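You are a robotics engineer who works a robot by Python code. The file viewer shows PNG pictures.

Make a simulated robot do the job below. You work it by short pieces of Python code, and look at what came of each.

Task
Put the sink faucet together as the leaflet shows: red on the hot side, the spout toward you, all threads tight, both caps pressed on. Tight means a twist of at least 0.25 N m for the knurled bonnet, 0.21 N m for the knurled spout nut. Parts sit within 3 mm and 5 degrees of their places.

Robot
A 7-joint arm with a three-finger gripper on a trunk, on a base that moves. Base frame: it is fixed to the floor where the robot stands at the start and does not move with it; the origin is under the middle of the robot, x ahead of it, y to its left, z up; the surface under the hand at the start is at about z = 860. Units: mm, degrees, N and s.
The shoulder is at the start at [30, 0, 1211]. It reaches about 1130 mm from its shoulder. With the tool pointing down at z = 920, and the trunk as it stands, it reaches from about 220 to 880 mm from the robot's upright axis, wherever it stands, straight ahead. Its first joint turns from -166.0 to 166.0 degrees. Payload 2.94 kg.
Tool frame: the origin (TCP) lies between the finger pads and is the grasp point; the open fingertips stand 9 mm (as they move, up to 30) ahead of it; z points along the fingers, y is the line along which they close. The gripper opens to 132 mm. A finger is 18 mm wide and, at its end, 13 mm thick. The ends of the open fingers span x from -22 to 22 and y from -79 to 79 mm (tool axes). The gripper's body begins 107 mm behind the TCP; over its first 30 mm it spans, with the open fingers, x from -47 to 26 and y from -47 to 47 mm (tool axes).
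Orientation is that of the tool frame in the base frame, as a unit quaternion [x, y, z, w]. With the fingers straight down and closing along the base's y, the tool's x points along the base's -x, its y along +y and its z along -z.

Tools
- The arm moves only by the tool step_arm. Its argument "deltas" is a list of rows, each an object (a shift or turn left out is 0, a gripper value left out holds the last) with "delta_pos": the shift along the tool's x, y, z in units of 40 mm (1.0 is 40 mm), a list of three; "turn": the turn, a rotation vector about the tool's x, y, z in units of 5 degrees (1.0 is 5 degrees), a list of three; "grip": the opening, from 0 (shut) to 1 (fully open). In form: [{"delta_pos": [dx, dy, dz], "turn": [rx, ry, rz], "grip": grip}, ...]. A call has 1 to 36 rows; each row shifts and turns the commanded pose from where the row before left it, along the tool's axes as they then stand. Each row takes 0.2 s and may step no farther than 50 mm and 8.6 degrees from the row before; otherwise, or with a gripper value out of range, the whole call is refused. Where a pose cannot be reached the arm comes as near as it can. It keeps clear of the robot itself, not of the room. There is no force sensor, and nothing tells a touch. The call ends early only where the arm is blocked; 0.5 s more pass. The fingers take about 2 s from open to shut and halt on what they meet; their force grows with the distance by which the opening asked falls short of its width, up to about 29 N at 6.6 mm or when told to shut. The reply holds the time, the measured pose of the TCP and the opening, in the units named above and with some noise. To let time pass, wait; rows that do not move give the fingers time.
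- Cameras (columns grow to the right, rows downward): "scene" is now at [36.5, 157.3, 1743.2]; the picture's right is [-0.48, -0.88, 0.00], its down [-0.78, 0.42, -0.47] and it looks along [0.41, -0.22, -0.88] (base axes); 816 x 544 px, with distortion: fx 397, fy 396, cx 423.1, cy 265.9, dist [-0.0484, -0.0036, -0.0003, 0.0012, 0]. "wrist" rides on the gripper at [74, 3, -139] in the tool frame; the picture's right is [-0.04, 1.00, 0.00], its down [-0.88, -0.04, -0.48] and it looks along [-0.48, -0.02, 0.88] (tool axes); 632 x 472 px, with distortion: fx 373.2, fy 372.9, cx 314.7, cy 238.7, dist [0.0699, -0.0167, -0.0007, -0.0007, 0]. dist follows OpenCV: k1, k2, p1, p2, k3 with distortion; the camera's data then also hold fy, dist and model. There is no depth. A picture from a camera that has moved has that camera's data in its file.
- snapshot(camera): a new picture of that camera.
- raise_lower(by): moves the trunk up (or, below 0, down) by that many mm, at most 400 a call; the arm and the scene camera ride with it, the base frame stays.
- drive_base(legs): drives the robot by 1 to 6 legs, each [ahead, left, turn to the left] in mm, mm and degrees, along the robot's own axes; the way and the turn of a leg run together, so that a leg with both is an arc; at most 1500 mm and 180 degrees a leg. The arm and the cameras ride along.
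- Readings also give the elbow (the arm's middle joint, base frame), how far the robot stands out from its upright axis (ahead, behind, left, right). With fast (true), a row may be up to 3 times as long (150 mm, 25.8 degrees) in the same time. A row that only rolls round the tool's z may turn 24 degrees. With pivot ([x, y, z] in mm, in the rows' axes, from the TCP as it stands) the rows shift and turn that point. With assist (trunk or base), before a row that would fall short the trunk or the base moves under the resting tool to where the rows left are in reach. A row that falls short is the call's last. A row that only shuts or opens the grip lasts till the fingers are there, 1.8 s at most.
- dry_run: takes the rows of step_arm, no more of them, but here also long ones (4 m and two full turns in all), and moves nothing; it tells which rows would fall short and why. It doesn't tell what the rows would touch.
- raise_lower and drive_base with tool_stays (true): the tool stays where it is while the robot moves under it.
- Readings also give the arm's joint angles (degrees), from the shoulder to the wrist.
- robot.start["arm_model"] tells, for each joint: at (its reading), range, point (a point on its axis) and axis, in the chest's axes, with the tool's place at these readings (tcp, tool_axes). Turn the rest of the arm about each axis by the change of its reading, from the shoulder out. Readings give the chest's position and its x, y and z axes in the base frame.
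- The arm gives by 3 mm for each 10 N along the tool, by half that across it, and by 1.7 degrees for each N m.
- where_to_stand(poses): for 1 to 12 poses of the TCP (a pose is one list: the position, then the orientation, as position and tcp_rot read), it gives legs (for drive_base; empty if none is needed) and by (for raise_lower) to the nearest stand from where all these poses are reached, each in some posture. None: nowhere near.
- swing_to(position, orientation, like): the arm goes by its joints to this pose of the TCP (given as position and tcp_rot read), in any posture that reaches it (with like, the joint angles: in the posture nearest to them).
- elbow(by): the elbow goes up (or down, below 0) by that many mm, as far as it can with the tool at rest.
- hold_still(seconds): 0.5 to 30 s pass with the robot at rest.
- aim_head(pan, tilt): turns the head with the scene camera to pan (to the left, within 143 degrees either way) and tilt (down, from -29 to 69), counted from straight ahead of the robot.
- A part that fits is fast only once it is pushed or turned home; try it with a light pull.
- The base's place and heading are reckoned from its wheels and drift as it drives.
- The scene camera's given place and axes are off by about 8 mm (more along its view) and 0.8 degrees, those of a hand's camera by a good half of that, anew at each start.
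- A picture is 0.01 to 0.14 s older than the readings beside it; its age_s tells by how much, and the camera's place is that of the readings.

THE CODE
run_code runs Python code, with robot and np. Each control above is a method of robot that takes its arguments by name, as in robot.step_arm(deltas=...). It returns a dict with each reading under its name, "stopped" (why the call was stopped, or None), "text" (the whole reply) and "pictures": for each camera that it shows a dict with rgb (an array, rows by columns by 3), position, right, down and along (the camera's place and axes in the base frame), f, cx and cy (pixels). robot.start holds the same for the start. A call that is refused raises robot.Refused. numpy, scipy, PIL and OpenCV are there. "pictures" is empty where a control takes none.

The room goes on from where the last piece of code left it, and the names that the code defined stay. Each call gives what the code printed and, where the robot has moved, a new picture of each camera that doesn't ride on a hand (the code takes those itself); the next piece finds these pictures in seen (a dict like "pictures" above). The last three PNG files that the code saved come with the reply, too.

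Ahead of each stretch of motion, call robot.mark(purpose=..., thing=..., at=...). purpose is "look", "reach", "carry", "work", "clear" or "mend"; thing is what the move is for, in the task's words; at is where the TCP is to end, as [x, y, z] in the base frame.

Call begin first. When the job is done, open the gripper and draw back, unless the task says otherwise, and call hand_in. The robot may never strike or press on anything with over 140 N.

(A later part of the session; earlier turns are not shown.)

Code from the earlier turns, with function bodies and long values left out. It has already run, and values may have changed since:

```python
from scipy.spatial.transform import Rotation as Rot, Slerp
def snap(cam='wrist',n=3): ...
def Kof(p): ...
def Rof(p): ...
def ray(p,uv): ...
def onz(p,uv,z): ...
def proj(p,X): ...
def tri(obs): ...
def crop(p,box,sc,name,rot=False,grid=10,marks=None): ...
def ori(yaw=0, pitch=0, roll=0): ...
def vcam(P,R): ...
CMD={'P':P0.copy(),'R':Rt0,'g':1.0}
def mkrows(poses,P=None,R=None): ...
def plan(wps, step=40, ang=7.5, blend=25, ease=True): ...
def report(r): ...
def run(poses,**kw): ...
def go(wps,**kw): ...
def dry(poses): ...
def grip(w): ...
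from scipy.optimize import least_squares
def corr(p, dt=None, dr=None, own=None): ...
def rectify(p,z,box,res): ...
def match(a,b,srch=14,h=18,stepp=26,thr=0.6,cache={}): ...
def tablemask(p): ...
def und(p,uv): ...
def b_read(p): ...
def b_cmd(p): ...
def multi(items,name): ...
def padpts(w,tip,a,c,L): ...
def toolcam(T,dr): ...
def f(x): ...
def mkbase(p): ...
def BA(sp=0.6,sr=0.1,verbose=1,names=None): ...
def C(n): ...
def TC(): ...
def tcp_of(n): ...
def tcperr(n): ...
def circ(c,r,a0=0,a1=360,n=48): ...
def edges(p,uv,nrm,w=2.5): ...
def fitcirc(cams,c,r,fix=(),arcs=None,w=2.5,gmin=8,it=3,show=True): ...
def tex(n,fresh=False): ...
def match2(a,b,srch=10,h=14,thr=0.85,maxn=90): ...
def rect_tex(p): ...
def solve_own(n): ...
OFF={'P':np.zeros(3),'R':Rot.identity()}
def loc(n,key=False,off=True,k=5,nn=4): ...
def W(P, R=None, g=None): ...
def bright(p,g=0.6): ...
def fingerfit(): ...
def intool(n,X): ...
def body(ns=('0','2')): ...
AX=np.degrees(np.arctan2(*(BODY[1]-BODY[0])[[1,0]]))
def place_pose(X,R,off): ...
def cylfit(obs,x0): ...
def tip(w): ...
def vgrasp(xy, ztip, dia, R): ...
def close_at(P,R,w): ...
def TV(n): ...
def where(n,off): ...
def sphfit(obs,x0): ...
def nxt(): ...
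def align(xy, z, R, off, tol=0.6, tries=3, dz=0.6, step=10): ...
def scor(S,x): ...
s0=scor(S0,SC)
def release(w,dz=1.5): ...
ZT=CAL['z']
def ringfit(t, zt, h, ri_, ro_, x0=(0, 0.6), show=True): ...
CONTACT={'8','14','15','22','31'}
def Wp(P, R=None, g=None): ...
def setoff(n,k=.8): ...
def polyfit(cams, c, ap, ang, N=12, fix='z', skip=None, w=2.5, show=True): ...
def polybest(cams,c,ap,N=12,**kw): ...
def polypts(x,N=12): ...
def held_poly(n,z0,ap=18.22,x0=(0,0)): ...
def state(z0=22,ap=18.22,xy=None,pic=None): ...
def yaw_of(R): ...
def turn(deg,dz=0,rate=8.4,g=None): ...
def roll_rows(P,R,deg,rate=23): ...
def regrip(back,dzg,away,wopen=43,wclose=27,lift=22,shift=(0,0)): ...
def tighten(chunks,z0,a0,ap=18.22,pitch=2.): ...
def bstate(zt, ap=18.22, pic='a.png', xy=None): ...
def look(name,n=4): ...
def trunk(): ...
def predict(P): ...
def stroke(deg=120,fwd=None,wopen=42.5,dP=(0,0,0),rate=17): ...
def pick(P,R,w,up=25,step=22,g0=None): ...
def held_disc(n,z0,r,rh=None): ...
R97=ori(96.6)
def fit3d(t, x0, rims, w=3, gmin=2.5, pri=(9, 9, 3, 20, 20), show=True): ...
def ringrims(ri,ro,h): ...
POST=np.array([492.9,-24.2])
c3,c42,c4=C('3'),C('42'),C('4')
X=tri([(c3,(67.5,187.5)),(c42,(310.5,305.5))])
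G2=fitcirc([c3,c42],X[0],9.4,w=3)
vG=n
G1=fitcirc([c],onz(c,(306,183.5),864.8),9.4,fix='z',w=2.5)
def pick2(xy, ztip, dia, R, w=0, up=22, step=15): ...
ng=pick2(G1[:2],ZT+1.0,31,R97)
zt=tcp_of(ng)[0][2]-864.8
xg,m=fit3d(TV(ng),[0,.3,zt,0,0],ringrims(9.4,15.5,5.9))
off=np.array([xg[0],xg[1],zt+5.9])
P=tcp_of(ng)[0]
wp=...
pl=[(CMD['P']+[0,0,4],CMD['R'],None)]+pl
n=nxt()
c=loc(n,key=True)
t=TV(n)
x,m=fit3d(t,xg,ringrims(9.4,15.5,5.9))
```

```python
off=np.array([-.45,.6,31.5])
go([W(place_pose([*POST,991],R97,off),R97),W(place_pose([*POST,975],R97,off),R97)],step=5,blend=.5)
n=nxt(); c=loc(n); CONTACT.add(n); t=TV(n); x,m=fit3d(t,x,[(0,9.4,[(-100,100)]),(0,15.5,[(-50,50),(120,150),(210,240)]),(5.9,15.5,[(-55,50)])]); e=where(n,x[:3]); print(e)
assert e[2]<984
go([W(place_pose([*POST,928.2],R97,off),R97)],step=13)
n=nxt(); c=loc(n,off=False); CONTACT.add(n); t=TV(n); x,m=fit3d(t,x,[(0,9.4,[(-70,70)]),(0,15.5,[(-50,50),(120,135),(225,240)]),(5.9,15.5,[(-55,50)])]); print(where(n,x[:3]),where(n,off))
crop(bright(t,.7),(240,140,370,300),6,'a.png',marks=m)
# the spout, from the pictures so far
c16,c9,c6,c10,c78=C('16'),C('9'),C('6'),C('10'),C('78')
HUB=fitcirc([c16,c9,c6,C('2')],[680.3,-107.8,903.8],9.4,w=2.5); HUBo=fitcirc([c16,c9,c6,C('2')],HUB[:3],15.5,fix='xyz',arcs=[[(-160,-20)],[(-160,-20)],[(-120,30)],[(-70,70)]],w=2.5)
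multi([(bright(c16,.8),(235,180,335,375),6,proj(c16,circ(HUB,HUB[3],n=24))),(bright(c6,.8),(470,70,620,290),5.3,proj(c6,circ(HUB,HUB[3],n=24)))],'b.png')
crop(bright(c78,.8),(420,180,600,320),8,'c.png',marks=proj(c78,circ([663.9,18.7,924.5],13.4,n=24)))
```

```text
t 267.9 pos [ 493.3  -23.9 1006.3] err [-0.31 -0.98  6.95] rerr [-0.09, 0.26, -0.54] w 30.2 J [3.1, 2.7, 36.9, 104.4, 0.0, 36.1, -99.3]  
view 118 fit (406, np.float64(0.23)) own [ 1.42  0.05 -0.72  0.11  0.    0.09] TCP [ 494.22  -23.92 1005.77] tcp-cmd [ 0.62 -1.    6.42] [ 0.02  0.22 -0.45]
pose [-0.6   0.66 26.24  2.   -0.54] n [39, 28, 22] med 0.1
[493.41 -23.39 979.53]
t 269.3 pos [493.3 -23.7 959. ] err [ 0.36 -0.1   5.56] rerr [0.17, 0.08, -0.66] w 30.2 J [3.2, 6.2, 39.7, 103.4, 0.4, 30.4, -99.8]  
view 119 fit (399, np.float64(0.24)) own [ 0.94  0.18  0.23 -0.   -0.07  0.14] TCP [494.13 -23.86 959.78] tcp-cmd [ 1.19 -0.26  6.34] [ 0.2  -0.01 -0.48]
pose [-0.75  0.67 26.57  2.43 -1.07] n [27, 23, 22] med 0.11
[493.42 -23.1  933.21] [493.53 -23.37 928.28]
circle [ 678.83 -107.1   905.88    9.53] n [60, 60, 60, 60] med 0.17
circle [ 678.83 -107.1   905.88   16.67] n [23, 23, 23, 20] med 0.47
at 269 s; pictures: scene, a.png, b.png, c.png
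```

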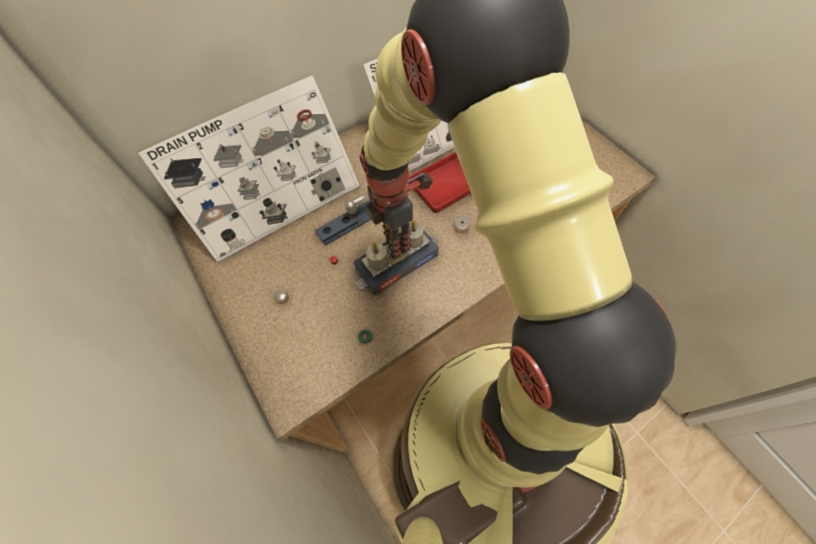

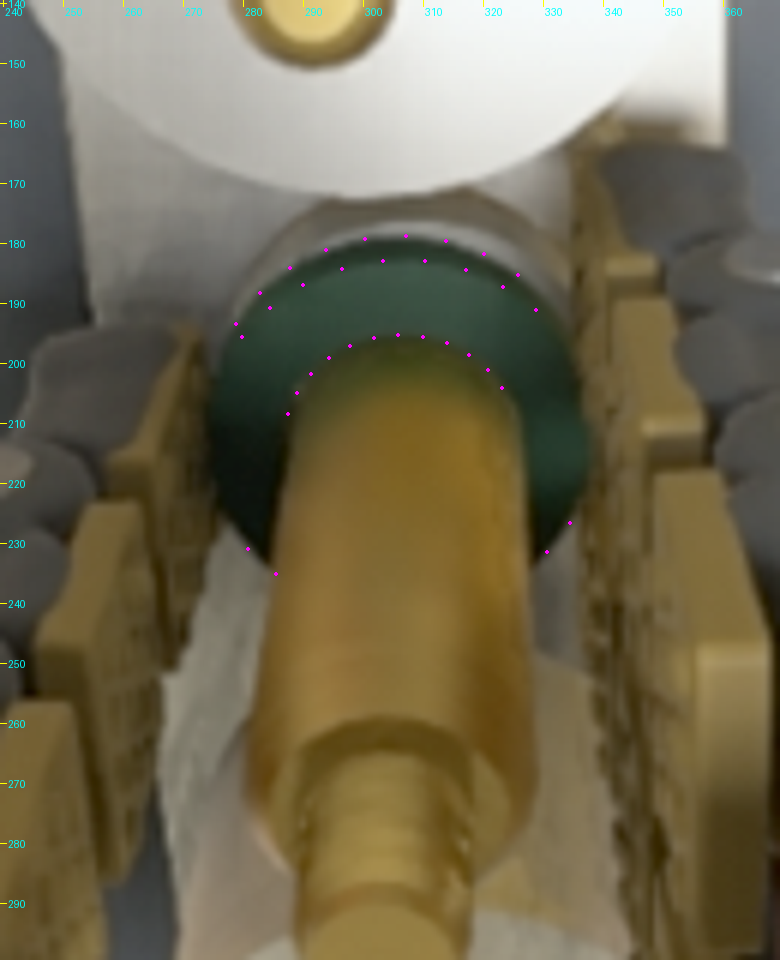

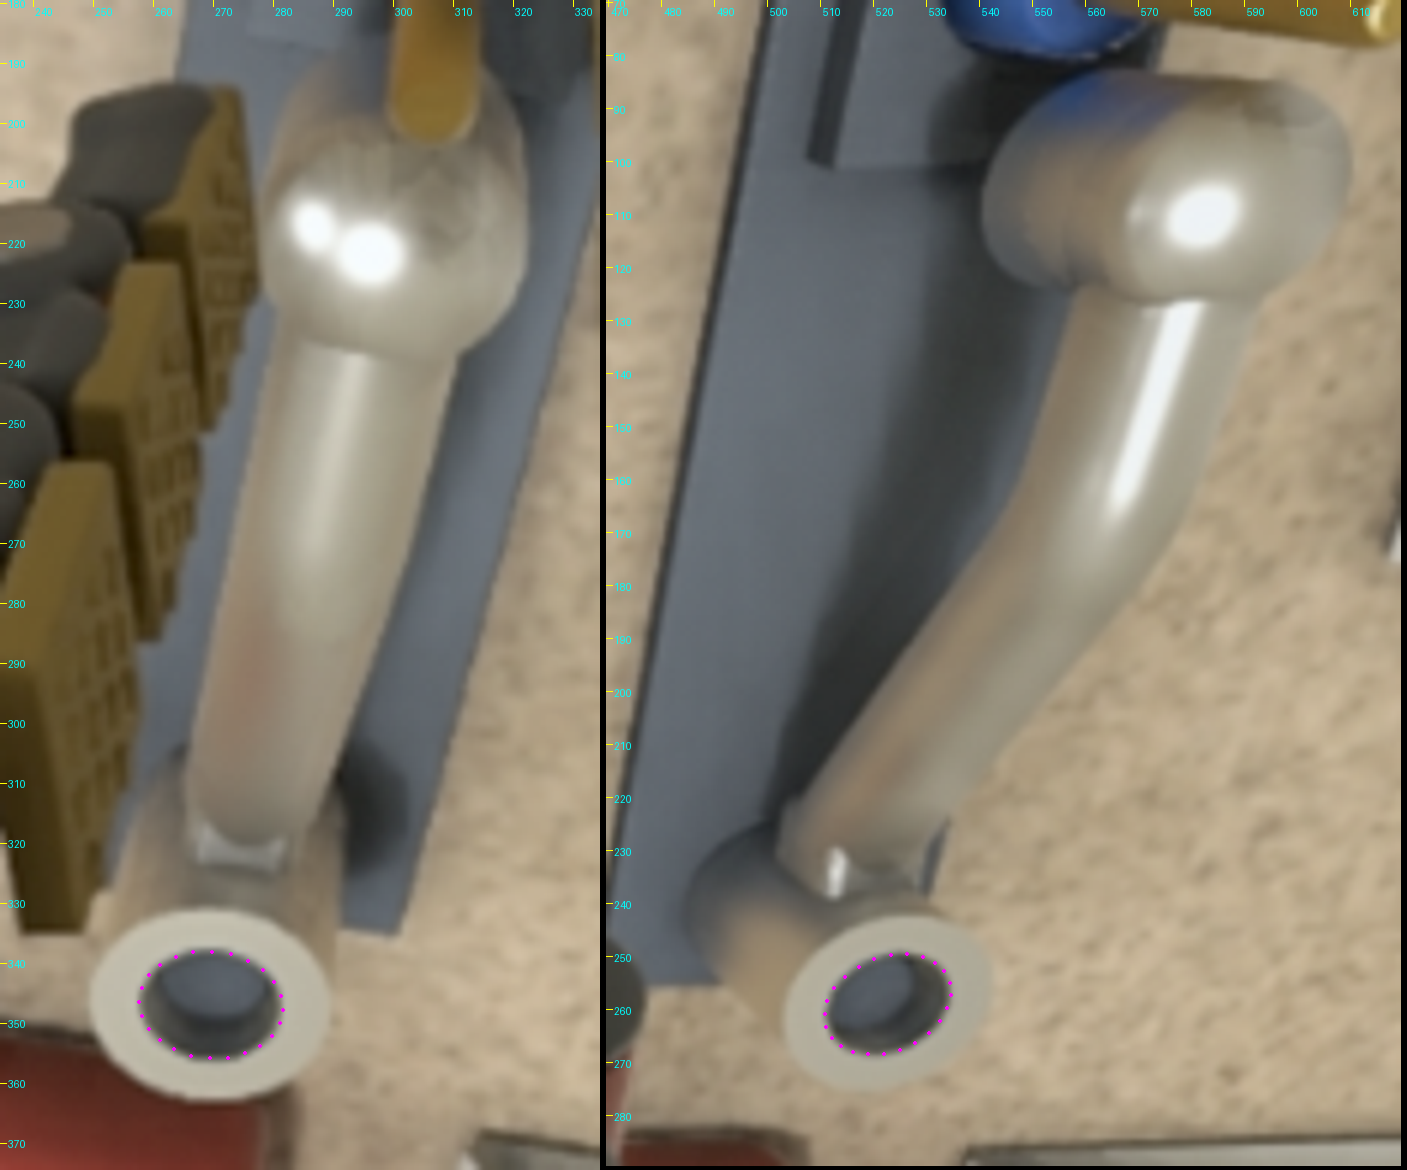

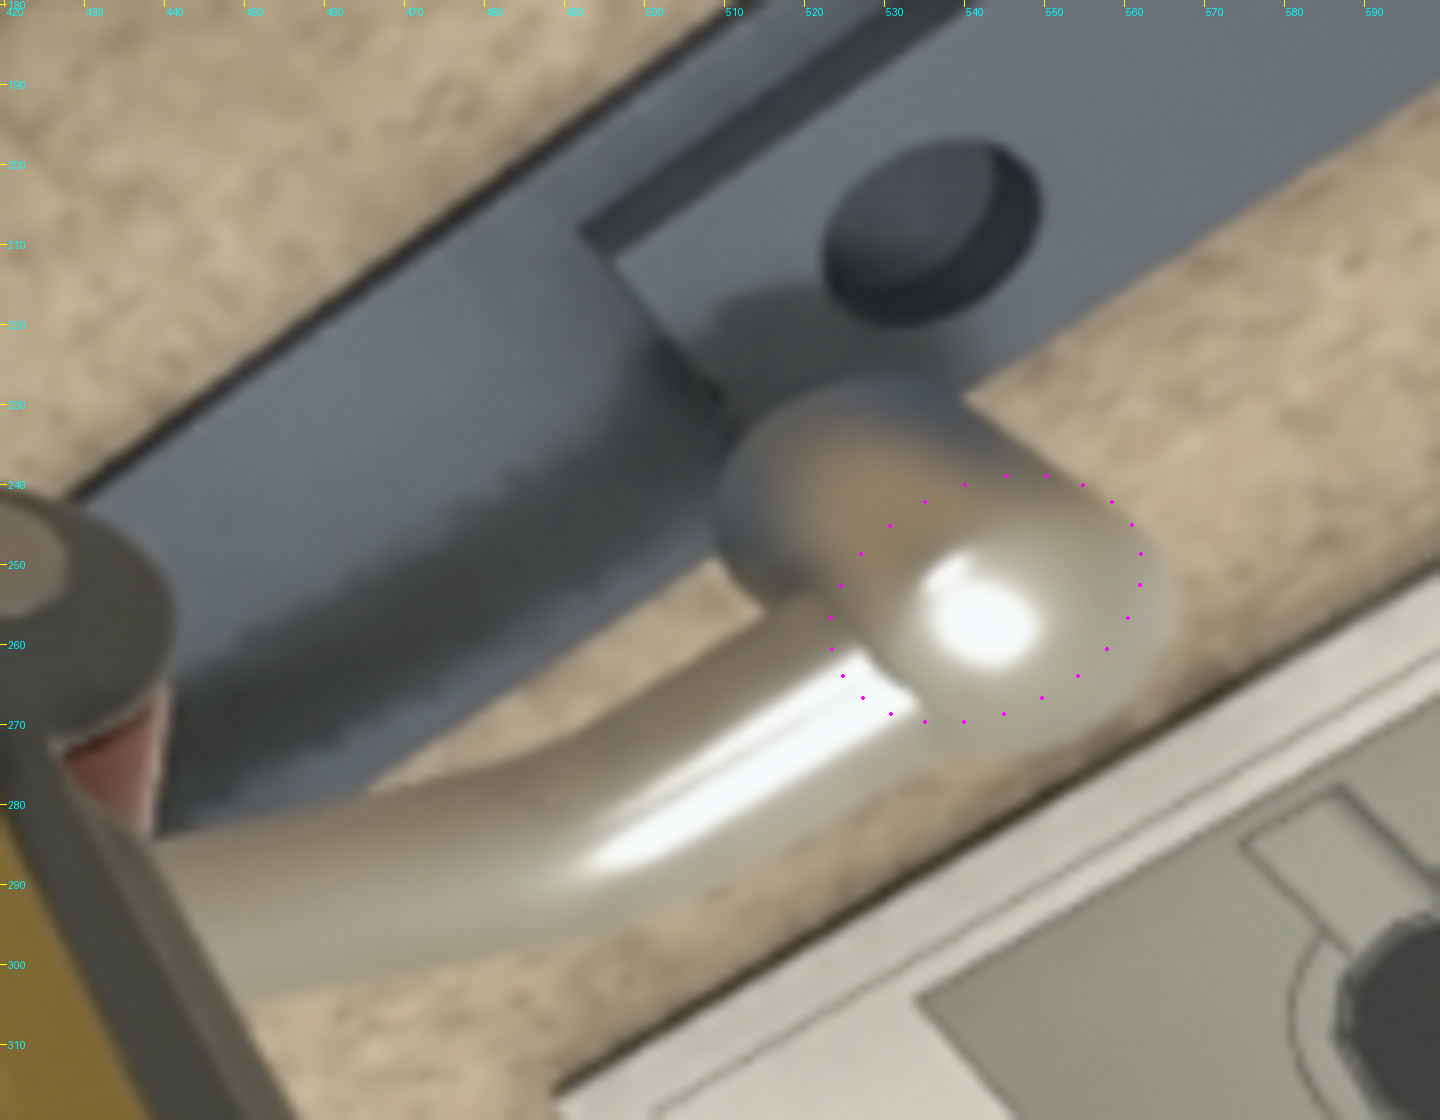

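```python
OUTL=np.array([663.9,18.7]); u=(OUTL-HUB[:2]); L=np.linalg.norm(u); u/=L; print(L,np.degrees(np.arctan2(u[1],u[0])))
nrm=np.array([u[1],-u[0],0])
def onplane(p,uv):
    d=ray(p,uv); k=((np.array([*HUB[:2],0])-p['position'])@nrm)/(d@nrm); X=p['position']+k*d; return (X[:2]-HUB[:2])@u,X[2]
c2=C('2')
for a,b in [((504,222),(530,229)),((513,208),(541,213)),((528,188),(555,197)),((541,171),(571,180)),((549,158),(580,163)),((553,146),(585,148)),((558,128),(592,128))]:
    sa,sb=onplane(c6,a),onplane(c6,b); print(np.round(onplane(c6,(np.array(a)+b)/2),1))
for a,b in [((262,303.5),(259,321.5)),((280,307.5),(277,325.5)),((300,313),(298,331)),((320,316),(320,334.5)),((340,313.5),(341,332))]: print('v2',np.round(onplane(c2,(np.array(a)+b)/2),1))
rb=fitcirc([c6,c2],[*HUB[:2],864.5],15.5,fix='r',arcs=[[(100,200)],[(150,240)]],w=3)
robot.mark(purpose='clear',thing='green O-ring',at=[*POST,1038])
release(42,dz=0)
SG=45.; GP=HUB[:2]+u*SG; Rsp=ori(np.degrees(np.arctan2(u[1],u[0]))-180)
robot.mark(purpose='reach',thing='spout',at=[*GP,920])
wp=[W([*POST,1041],R97),W([515,-28,1044],ori(85)),Wp([*GP,1000],ori(-70),34),Wp([*GP,975],Rsp,34)]
pl=plan(wp,blend=10,ang=8.4); dry(pl); run(pl); print(trunk())
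n=nxt(); c=loc(n,key=True); vSp=n
crop(bright(c,.8),(0,0,632,472),2.2,'a.png',grid=20,marks=proj(c,np.r_[circ(HUB,HUB[3],n=24),circ([*OUTL,924.5],13.4,n=24)]))
```

```text
126.68686555356489 96.76858881819628
[ 22.4 886.3]
[ 40.8 895.4]
[ 61.6 908.1]
[ 79.  919.3]
[ 91.3 923.8]
[100.8 924.4]
[113.5 924.8]
v2 [ 21.  886.1]
v2 [ 42.7 898.2]
v2 [ 65.8 912.6]
v2 [ 87.7 922.7]
v2 [108.4 924. ]
circle [ 679.76 -109.74  863.65   15.5 ] n [14, 15] med 0.07
t 270.9 pos [493.5 -23.9 959.2] err [ 0.56 -0.3   5.76] rerr [0.24, 0.16, -0.66] w 41.9 J [3.2, 6.2, 39.8, 103.5, 0.4, 30.4, -99.8]  
every row is in reach
t 276.4 pos [671.2 -63.4 973.2] err [-1.48 -2.22  5.03] rerr [0.0, 0.0, -0.61] w 33.6 J [5.7, 27.5, 29.3, 77.3, 0.1, 45.7, 78.0]  
6.0
view 120 fit (416, np.float64(0.32)) own [ 0.4   0.6  -0.66 -0.02 -0.06  0.14] TCP [672.22 -62.97 973.05] tcp-cmd [-0.46 -1.78  4.88] [ 0.03 -0.02 -0.46]
at 276 s; pictures: scene, a.png
```

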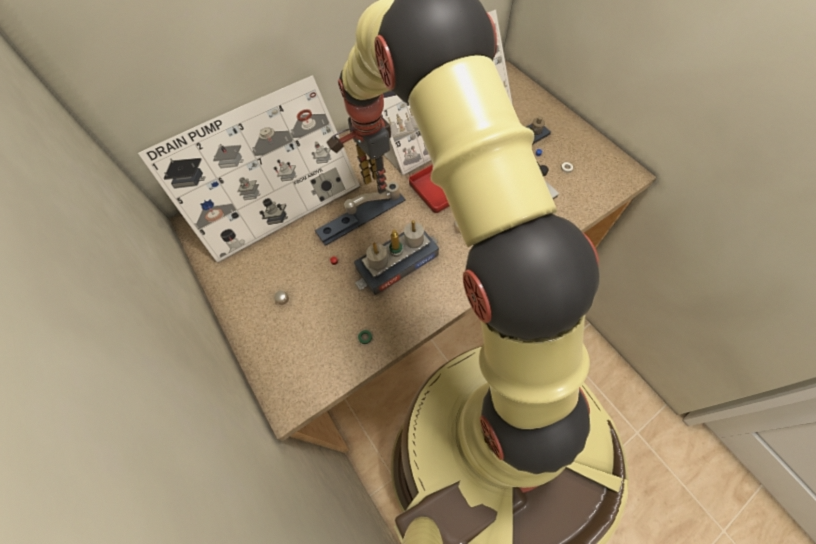

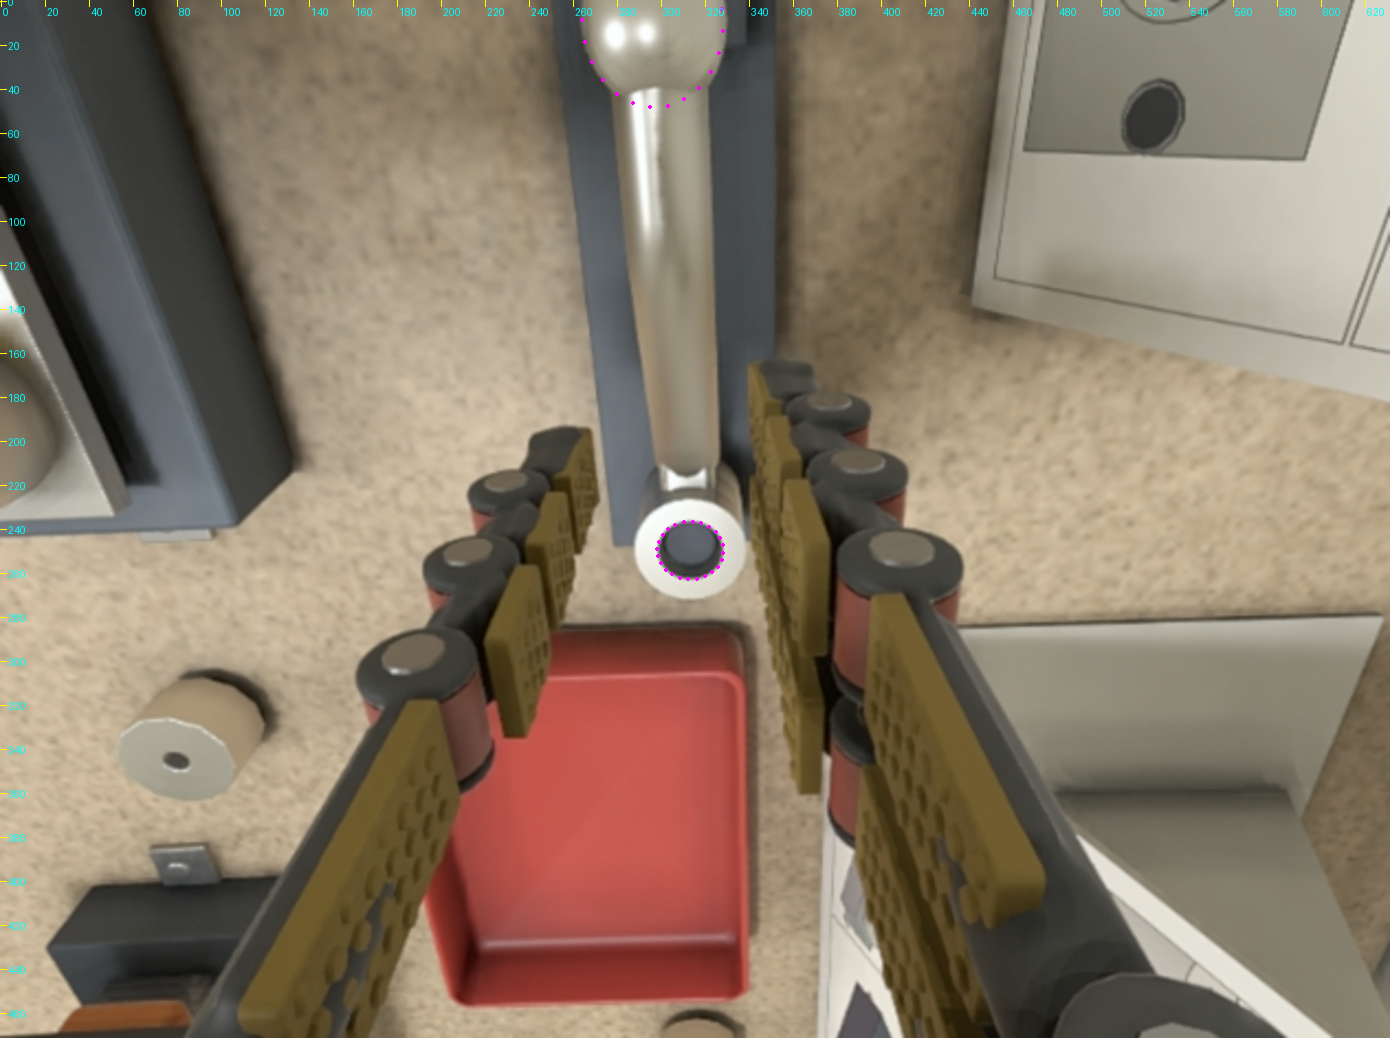

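```python
def fit3dw(items,x0,w=2.5,gmin=2.5,show=True):
    # world frame, several cameras; x: top centre, tilts about x and y, extra radii
    x=np.array(x0,float)
    def pts(x,d,r,a):
        R=Rot.from_rotvec([x[3],x[4],0],degrees=True); a=np.radians(a); r=x[r] if isinstance(r,int) else r; d=x[d] if isinstance(d,int) and d>0 else d
        return x[:3]+R.apply(np.c_[r*np.cos(a),r*np.sin(a),np.full(len(a),-d)])
    for it in range(4):
        obs=[]
        for p,rims in items:
            for d,r,arcs in rims:
                a=np.concatenate([np.arange(p_,q+.1,6.) for p_,q in arcs]); uv=proj(p,pts(x,d,r,a)); tg=proj(p,pts(x,d,r,a+.5))-uv
                nr=np.c_[tg[:,1],-tg[:,0]]; nr/=np.linalg.norm(nr,axis=1)[:,None]; e,g=edges(p,uv,nr,w if it<2 else 1.5); ok=g>gmin
                if ok.sum(): obs.append((p,d,r,a[ok],e[ok],nr[ok]))
        s=least_squares(lambda y: np.r_[np.concatenate([((proj(p,pts(y,d,r,a))-e)*nr).sum(1) for p,d,r,a,e,nr in obs]),(y-x0)*.02],x,loss='cauchy',f_scale=.3); x=s.x
    if show: print('pose',x,'med',np.median(abs(s.fun)).round(2))
    return x,[np.concatenate([proj(p,pts(x,d,r,np.concatenate([np.arange(p_,q+.1,15.) for p_,q in arcs]))) for d,r,arcs in rims]) for p,rims in items]
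top=[(0,5,[(0,354)]),(0,6,[(0,354)])]
c0=C('0')
xh,ms=fit3dw([(c,top),(c16,top),(c9,top),(c6,top+[(7,6,[(120,215)])]),(c2,top+[(7,6,[(140,240)])]),(c0,top+[(7,6,[(130,230)])])],[678.8,-107.1,905.9,-3.5,-1,9.5,15.6,42])
multi([(bright(c6,.8),(475,210,550,285),6.5,ms[3]),(bright(c2,.8),(210,280,270,350),7,ms[4]),(bright(c,.8),(280,205,345,280),6.5,ms[0])],'a.png')
```

```text
pose [ 678.84 -107.06  905.94   -3.69   -0.29    9.31   16.03   40.28] med 0.09
at 276 s; pictures: a.png
```

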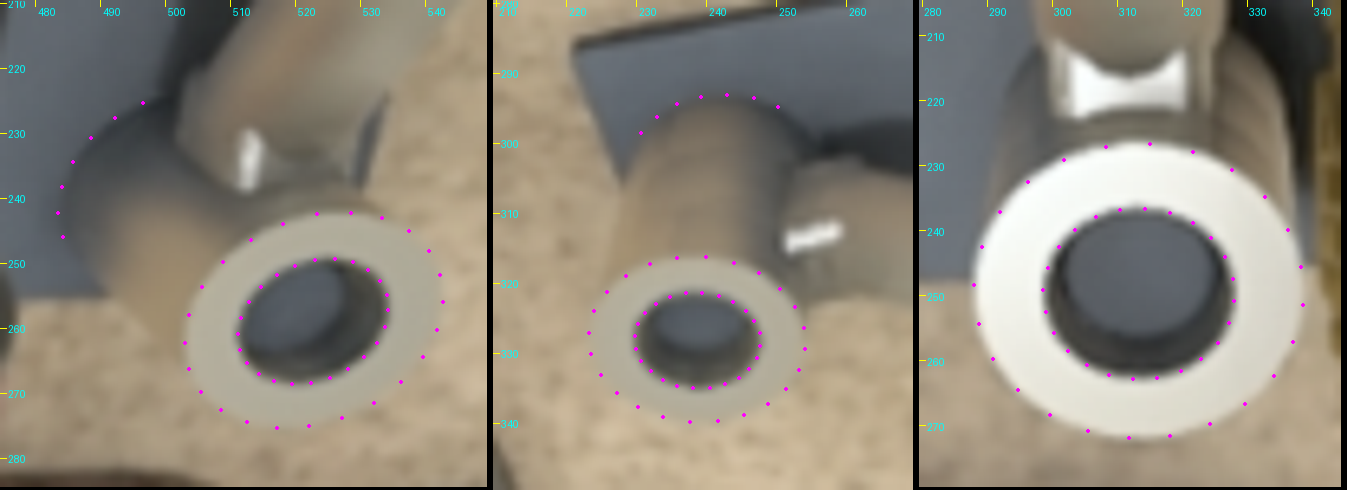

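```python
Rtilt=Rot.from_rotvec([xh[3],xh[4],0],degrees=True); Rgs=Rtilt*Rsp
HT_=xh[:3].copy()                     # centre of the hub's top face
offH=np.array([-47.,0,7.5])           # where it is to lie in the tool frame
Pg=HT_-Rgs.apply(offH); print(Pg,Pg+Rgs.apply([0,0,29.6]))
setoff(vSp,1)
go([W(Pg-Rgs.apply([0,0,35]),Rgs),W(Pg,Rgs)],step=18)
n=nxt(); c=loc(n,key=True); print('hub in tool',intool(n,HT_),'outlet',intool(n,[*OUTL,924.5]),'axis',tcp_of(n)[1].inv().apply(Rtilt.apply([0,0,-1]))*57.3)
vpre=n
crop(bright(c,.8),(200,0,420,360),3.5,'a.png',grid=20)
```

```text
[673.27 -60.01 910.4 ] [673.42 -61.91 880.86]
t 277.8 pos [674.1 -61.6 910. ] err [ 0.37 -3.38  4.48] rerr [-0.18, -0.11, -0.33] w 33.6 J [3.9, 31.9, 31.7, 75.9, -5.8, 39.8, 84.0]  
view 121 fit (417, np.float64(0.28)) own [ 0.52 -0.04 -0.16  0.05  0.04 -0.06] TCP [674.07 -60.52 910.03] tcp-cmd [ 0.35 -2.29  4.51] [-0.05 -0.06 -0.36]
hub in tool [-46.42  -0.56   7.15] outlet [ 78.74  -1.11 -19.68] axis [ 0.07 -0.04 57.3 ]
at 278 s; pictures: scene, a.png
```

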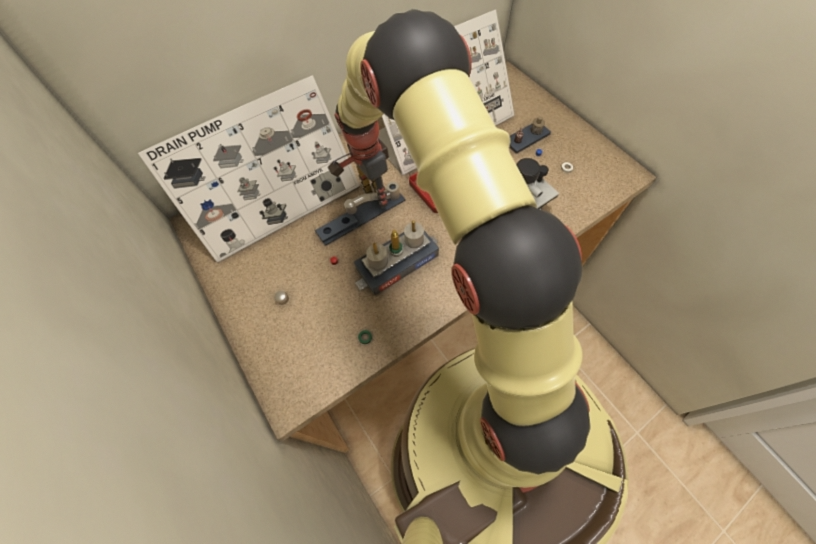

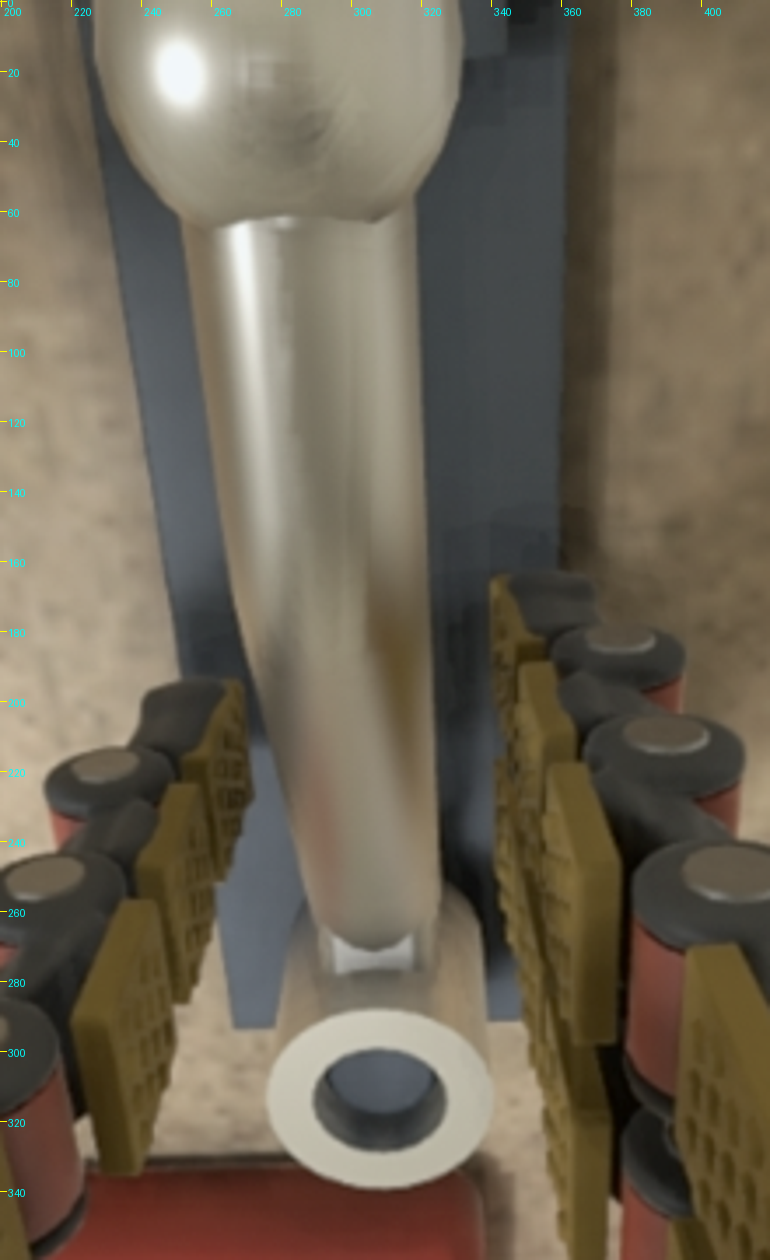

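```python
P=CMD['P']+CMD['R'].apply([0,-.7,0]); run([(P,CMD['R'],None),(P,CMD['R'],0),(P,CMD['R'],None)])
n=nxt(); c=loc(n); vcl=n; setoff(n,1)
def hubfit(n,x0): return fit3d(TV(n),x0,[(0,9.31,[(0,355)]),(0,16.03,[(-35,35),(145,215)])],pri=(5,5,2,10,10))
xc,m1=hubfit(n,[-46.4,0,7.15,0,0])
robot.mark(purpose='carry',thing='spout',at=[446,-30,982])
offM=np.array([xc[0],xc[1],xc[2]+25])     # the hub's axis at the peg's middle
PEG=where(n,offM); print('peg',PEG)
rows=[]
for f_,dz in ((.5,.8),(1,2),(1,7),(1,16),(1,28),(1,42)):
    R=Rot.from_rotvec(np.array([xh[3],xh[4],0])*(1-f_),degrees=True)*Rsp; p,r_,_=W(place_pose(PEG+[0,0,dz],R,offM),R); rows.append((p,r_,None))
run(rows)
n=nxt(); c=loc(n,key=True); xl,m2=hubfit(n,xc); vl=n
multi([(bright(TV(vcl),.8),(215,0,380,350),3.6,m1),(bright(TV(vl),.8),(215,0,380,350),3.6,m2)],'a.png')
```

```text
t 279.2 pos [672.2 -60.6 908.9] err [-0.83 -2.29  3.38] rerr [-0.09, -0.19, -0.33] w 18.5 J [3.9, 31.9, 31.7, 75.9, -5.8, 39.7, 84.0]  
view 122 fit (419, np.float64(0.26)) own [ 0.93  0.68 -0.14  0.01  0.07 -0.05] TCP [673.71 -60.23 909.42] tcp-cmd [ 0.68 -1.92  3.9 ] [-0.09 -0.03 -0.33]
pose [-45.48  -0.14   5.06   0.16   0.79] n [72, 30] med 0.08
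peg [ 678.94 -107.32  882.43]
t 281.0 pos [673.2 -61.3 954.3] err [ 0.16 -1.09  3.7 ] rerr [0.12, 0.16, -0.22] w 18.5 J [5.6, 29.0, 29.8, 76.7, 0.3, 44.3, 77.6]  
view 123 fit (443, np.float64(0.27)) own [-0.36  0.39  0.36  0.   -0.07 -0.08] TCP [673.51 -61.38 954.73] tcp-cmd [ 0.48 -1.17  4.13] [ 0.14  0.07 -0.28]
pose [-44.81  -0.07   4.24   0.12   1.23] n [72, 30] med 0.09
at 281 s; pictures: scene, a.png
```

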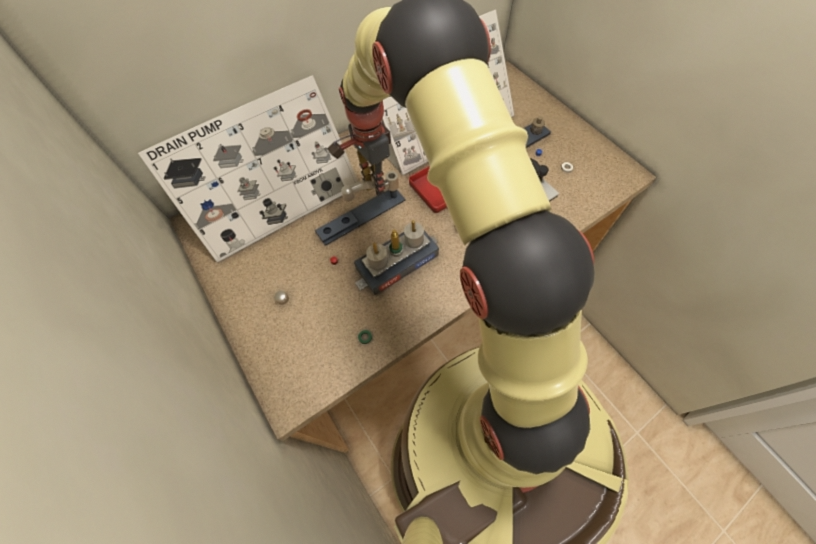

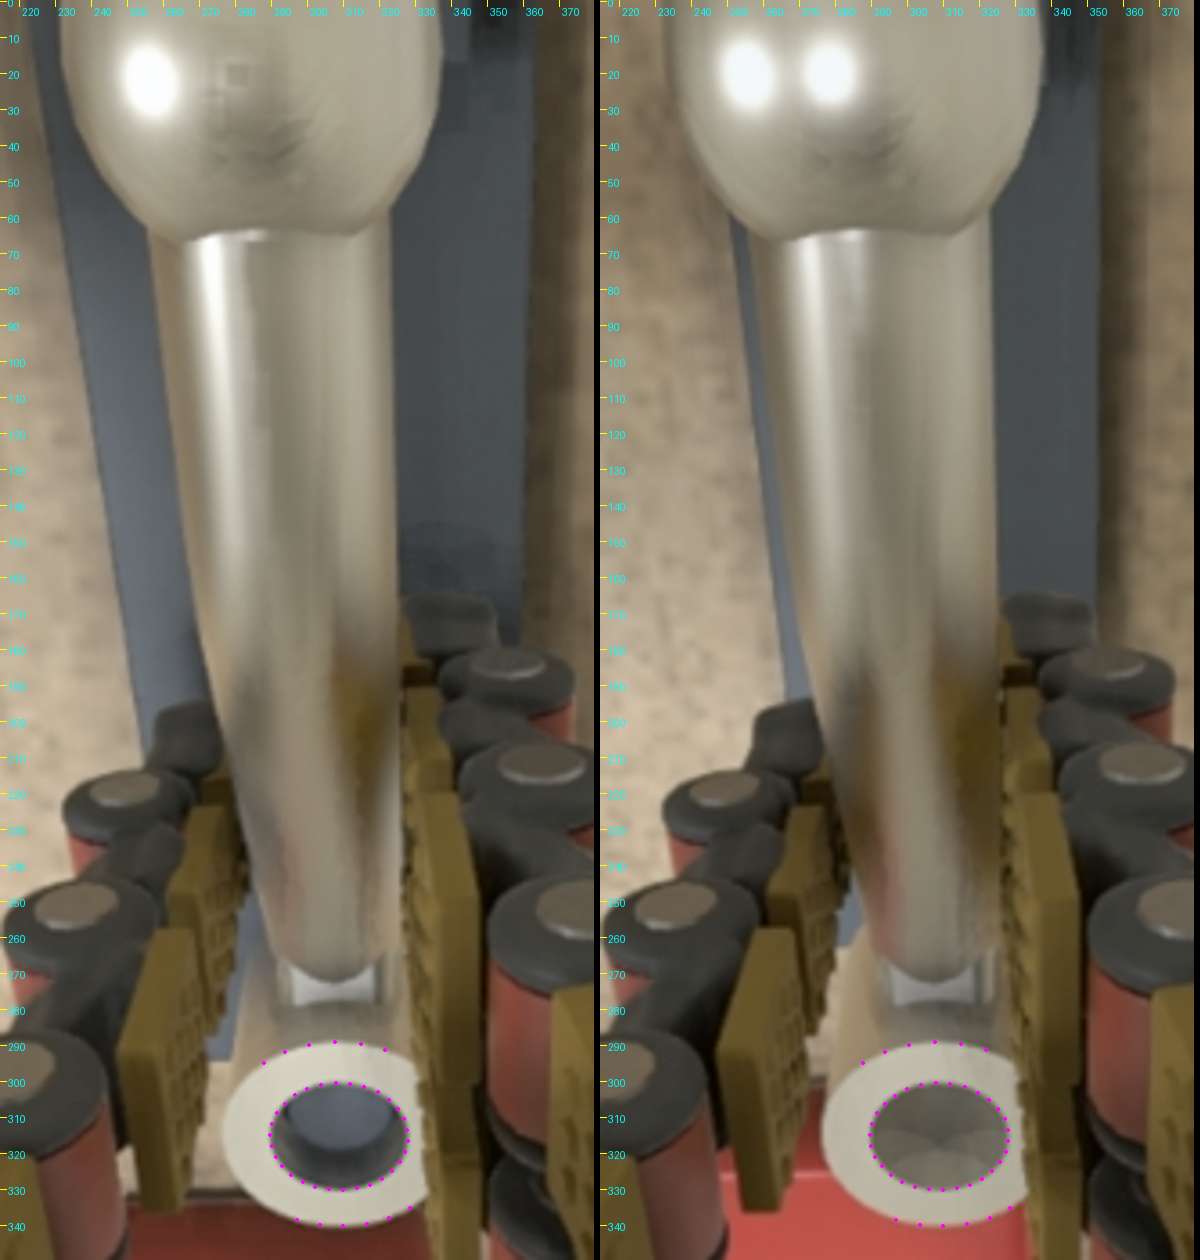

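```python
h0=intool(vcl,HT_); tt=TV(vl); hc=onz(tt,proj(tt,xl[:3]),h0[2]); print(h0,hc)
ax=tcp_of(vcl)[1].inv().apply(Rtilt.apply([0,0,-1])); print(ax*57.3)
offT=np.array([hc[0],hc[1],h0[2]]); offB=offT+[0,0,40.3]
Rf=ori(AX-90)
P=tcp_of(vl)[0]
wp=[W(P+[0,0,60],Rsp),W([590,-50,1068],ori(-45)),Wp(place_pose([*POST,1020],Rf,offB)+[18,0,0],Rf),Wp(place_pose([*POST,1008],Rf,offB),Rf),Wp(place_pose([*POST,996],Rf,offB),Rf)]
pl=plan(wp,blend=20,step=35,ang=7); dry(pl); run(pl); print(trunk())
n=nxt(); c=loc(n,key=True); x,m=hubfit(n,xl); print('bottom',where(n,offB),'top',where(n,offT),POST)
crop(bright(c,.8),(0,0,632,472),2.2,'a.png',grid=20,marks=m)
```

```text
[-46.78  -0.26   6.59] [-46.78  -0.22   6.59]
[ 0.1  0.  57.3]
every row is in reach
t 284.9 pos [ 447.   -29.1 1040.3] err [ 0.91 -0.4   2.8 ] rerr [0.34, 0.13, -0.49] w 18.5 J [4.4, -5.9, 36.4, 111.5, 0.5, 38.0, -11.0]  
6.0
view 124 fit (388, np.float64(0.26)) own [-0.12 -1.07 -0.5  -0.1  -0.05  0.06] TCP [ 446.68  -29.88 1040.36] tcp-cmd [ 0.59 -1.18  2.86] [ 0.25  0.12 -0.4 ]
pose [-44.72  -0.05   4.12   0.19   1.4 ] n [72, 30] med 0.1
bottom [493.12 -24.87 993.4 ] top [ 493.2   -25.05 1033.7 ] [492.9 -24.2]
at 285 s; pictures: scene, a.png
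```

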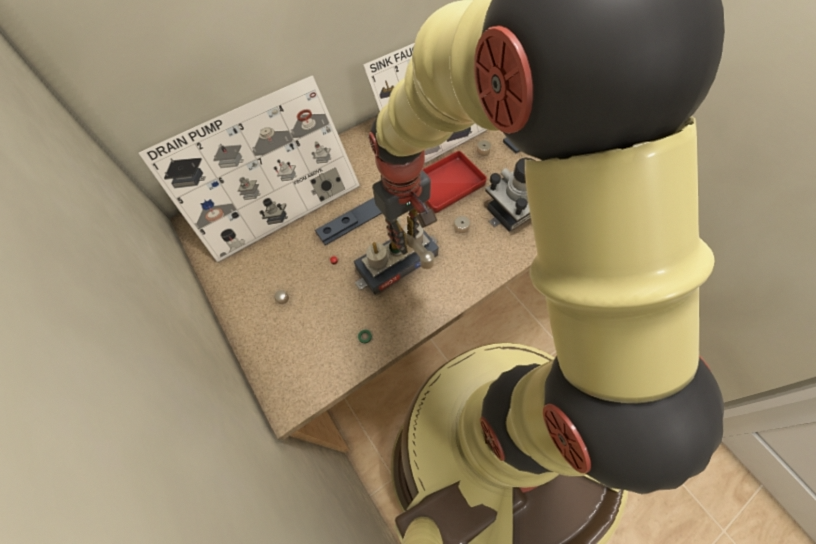

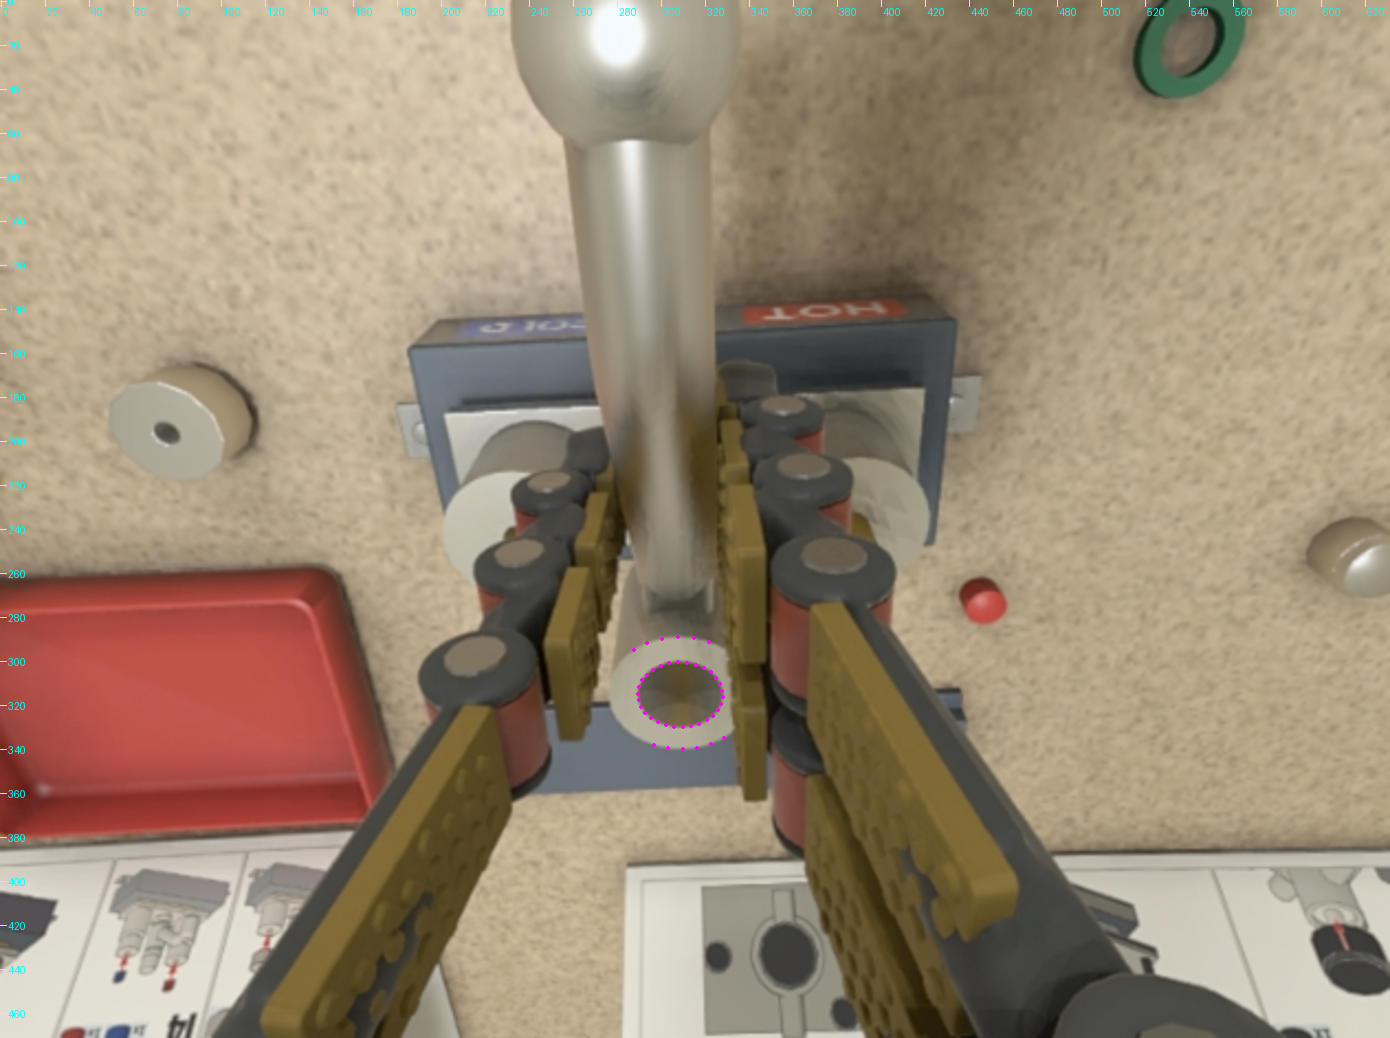

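```python
setoff(n,.9); OFF['R']=Rot.from_rotvec([.15,.08,-.4],degrees=True); z_free=OFF['P'][2]
for zb,st in ((975,5),(955,7),(933.3,7)):
    wp=[W(place_pose([*POST,zb],Rf,offB),Rf)]
    if zb==975: wp=[W(place_pose([*POST,991],Rf,offB),Rf)]+wp
    go(wp,step=st,blend=.5)
    n=nxt(); c=loc(n,off=False); CONTACT.add(n); x,m=hubfit(n,xl); e=where(n,offB); print('   bottom',e,'asked',zb,'yaw',round(yaw_of(tcp_of(n)[1]),2))
    if e[2]-zb>3.5: break
crop(bright(c,.8),(180,0,440,380),3.4,'a.png',grid=20,marks=m)
```

```text
t 286.2 pos [ 445.7  -29.2 1022.4] err [-0.13 -1.01  3.61] rerr [0.16, -0.03, -0.31] w 18.5 J [4.1, -4.9, 37.7, 111.5, 0.0, 35.2, -10.8]  
view 125 fit (408, np.float64(0.29)) own [ 0.58 -0.21  0.38 -0.02 -0.13 -0.03] TCP [ 446.57  -29.28 1023.26] tcp-cmd [ 0.74 -1.08  4.47] [ 0.09 -0.2  -0.31]
pose [-44.79  -0.06   4.22   0.15   1.35] n [72, 30] med 0.1
   bottom [493.29 -24.13 976.6 ] asked 975 yaw 6.65
t 287.3 pos [ 445.8  -28.5 1002.3] err [-0.03 -0.31  3.51] rerr [0.16, -0.03, -0.31] w 18.5 J [4.1, -3.3, 39.2, 111.2, 0.0, 32.5, -10.7]  
view 126 fit (394, np.float64(0.27)) own [ 0.56  0.1  -0.58 -0.03 -0.06 -0.03] TCP [ 446.42  -28.67 1002.19] tcp-cmd [ 0.59 -0.48  3.4 ] [ 0.09 -0.19 -0.32]
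pose [-45.17  -0.08   4.62   0.36   0.85] n [72, 27] med 0.11
   bottom [493.13 -23.53 955.51] asked 955 yaw 6.65
t 288.7 pos [445.1 -29.1 981.5] err [-0.73 -0.91  4.41] rerr [0.16, -0.15, -0.31] w 18.5 J [4.1, -1.5, 40.6, 110.6, 0.1, 29.8, -10.8]  
view 127 fit (394, np.float64(0.29)) own [ 0.53 -0.24 -0.17 -0.05 -0.09  0.  ] TCP [446.75 -29.24 981.44] tcp-cmd [ 0.92 -1.04  4.34] [ 0.1  -0.27 -0.31]
pose [-46.25   0.01   6.28  -1.43   0.94] n [55, 23] med 0.17
   bottom [493.53 -24.08 934.83] asked 933.3 yaw 6.65
at 289 s; pictures: scene, a.png
```

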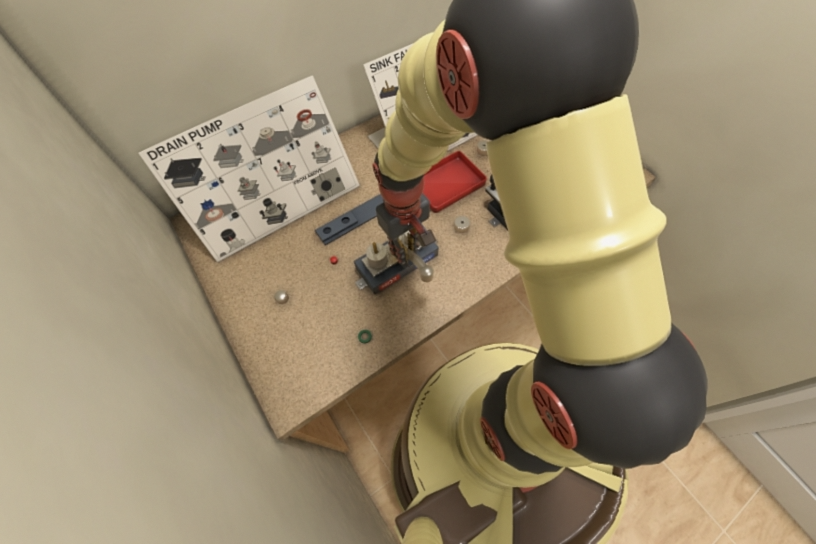

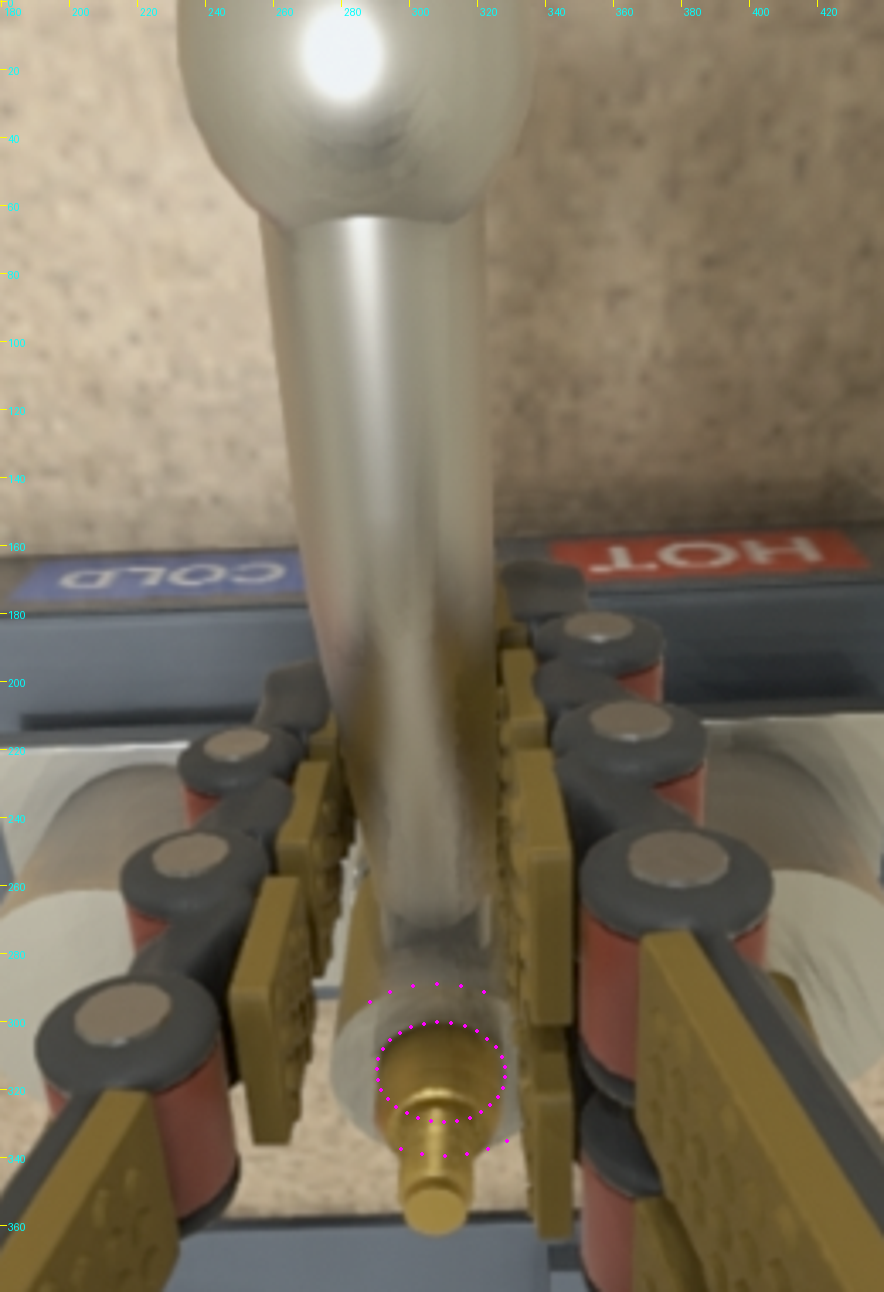

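```python
run([(CMD['P']+[0,0,-2],CMD['R'],None)])
n=nxt(); c=loc(n,off=False); CONTACT.add(n); e=where(n,offB); print('   bottom',e,'yaw',round(yaw_of(tcp_of(n)[1]),2))
c114=C(vG); G2=fitcirc([c114,C('3'),C('42')],G2[:3],9.4,w=2)
```

```text
t 289.0 pos [444.8 -29.1 981.1] err [-1.03 -0.91  6.01] rerr [0.18, -0.49, -0.42] w 18.5 J [4.1, -1.6, 40.7, 110.7, 0.0, 29.4, -10.7]  
view 128 fit (396, np.float64(0.29)) own [ 1.03 -0.69 -0.6  -0.03  0.01  0.03] TCP [446.43 -29.19 981.04] tcp-cmd [ 0.6  -0.99  5.95] [ 0.08 -0.48 -0.34]
   bottom [493.38 -24.07 934.6 ] yaw 6.62
circle [355.74 129.54 864.66   9.48] n [54, 58, 58] med 0.11
at 289 s; pictures: scene
```

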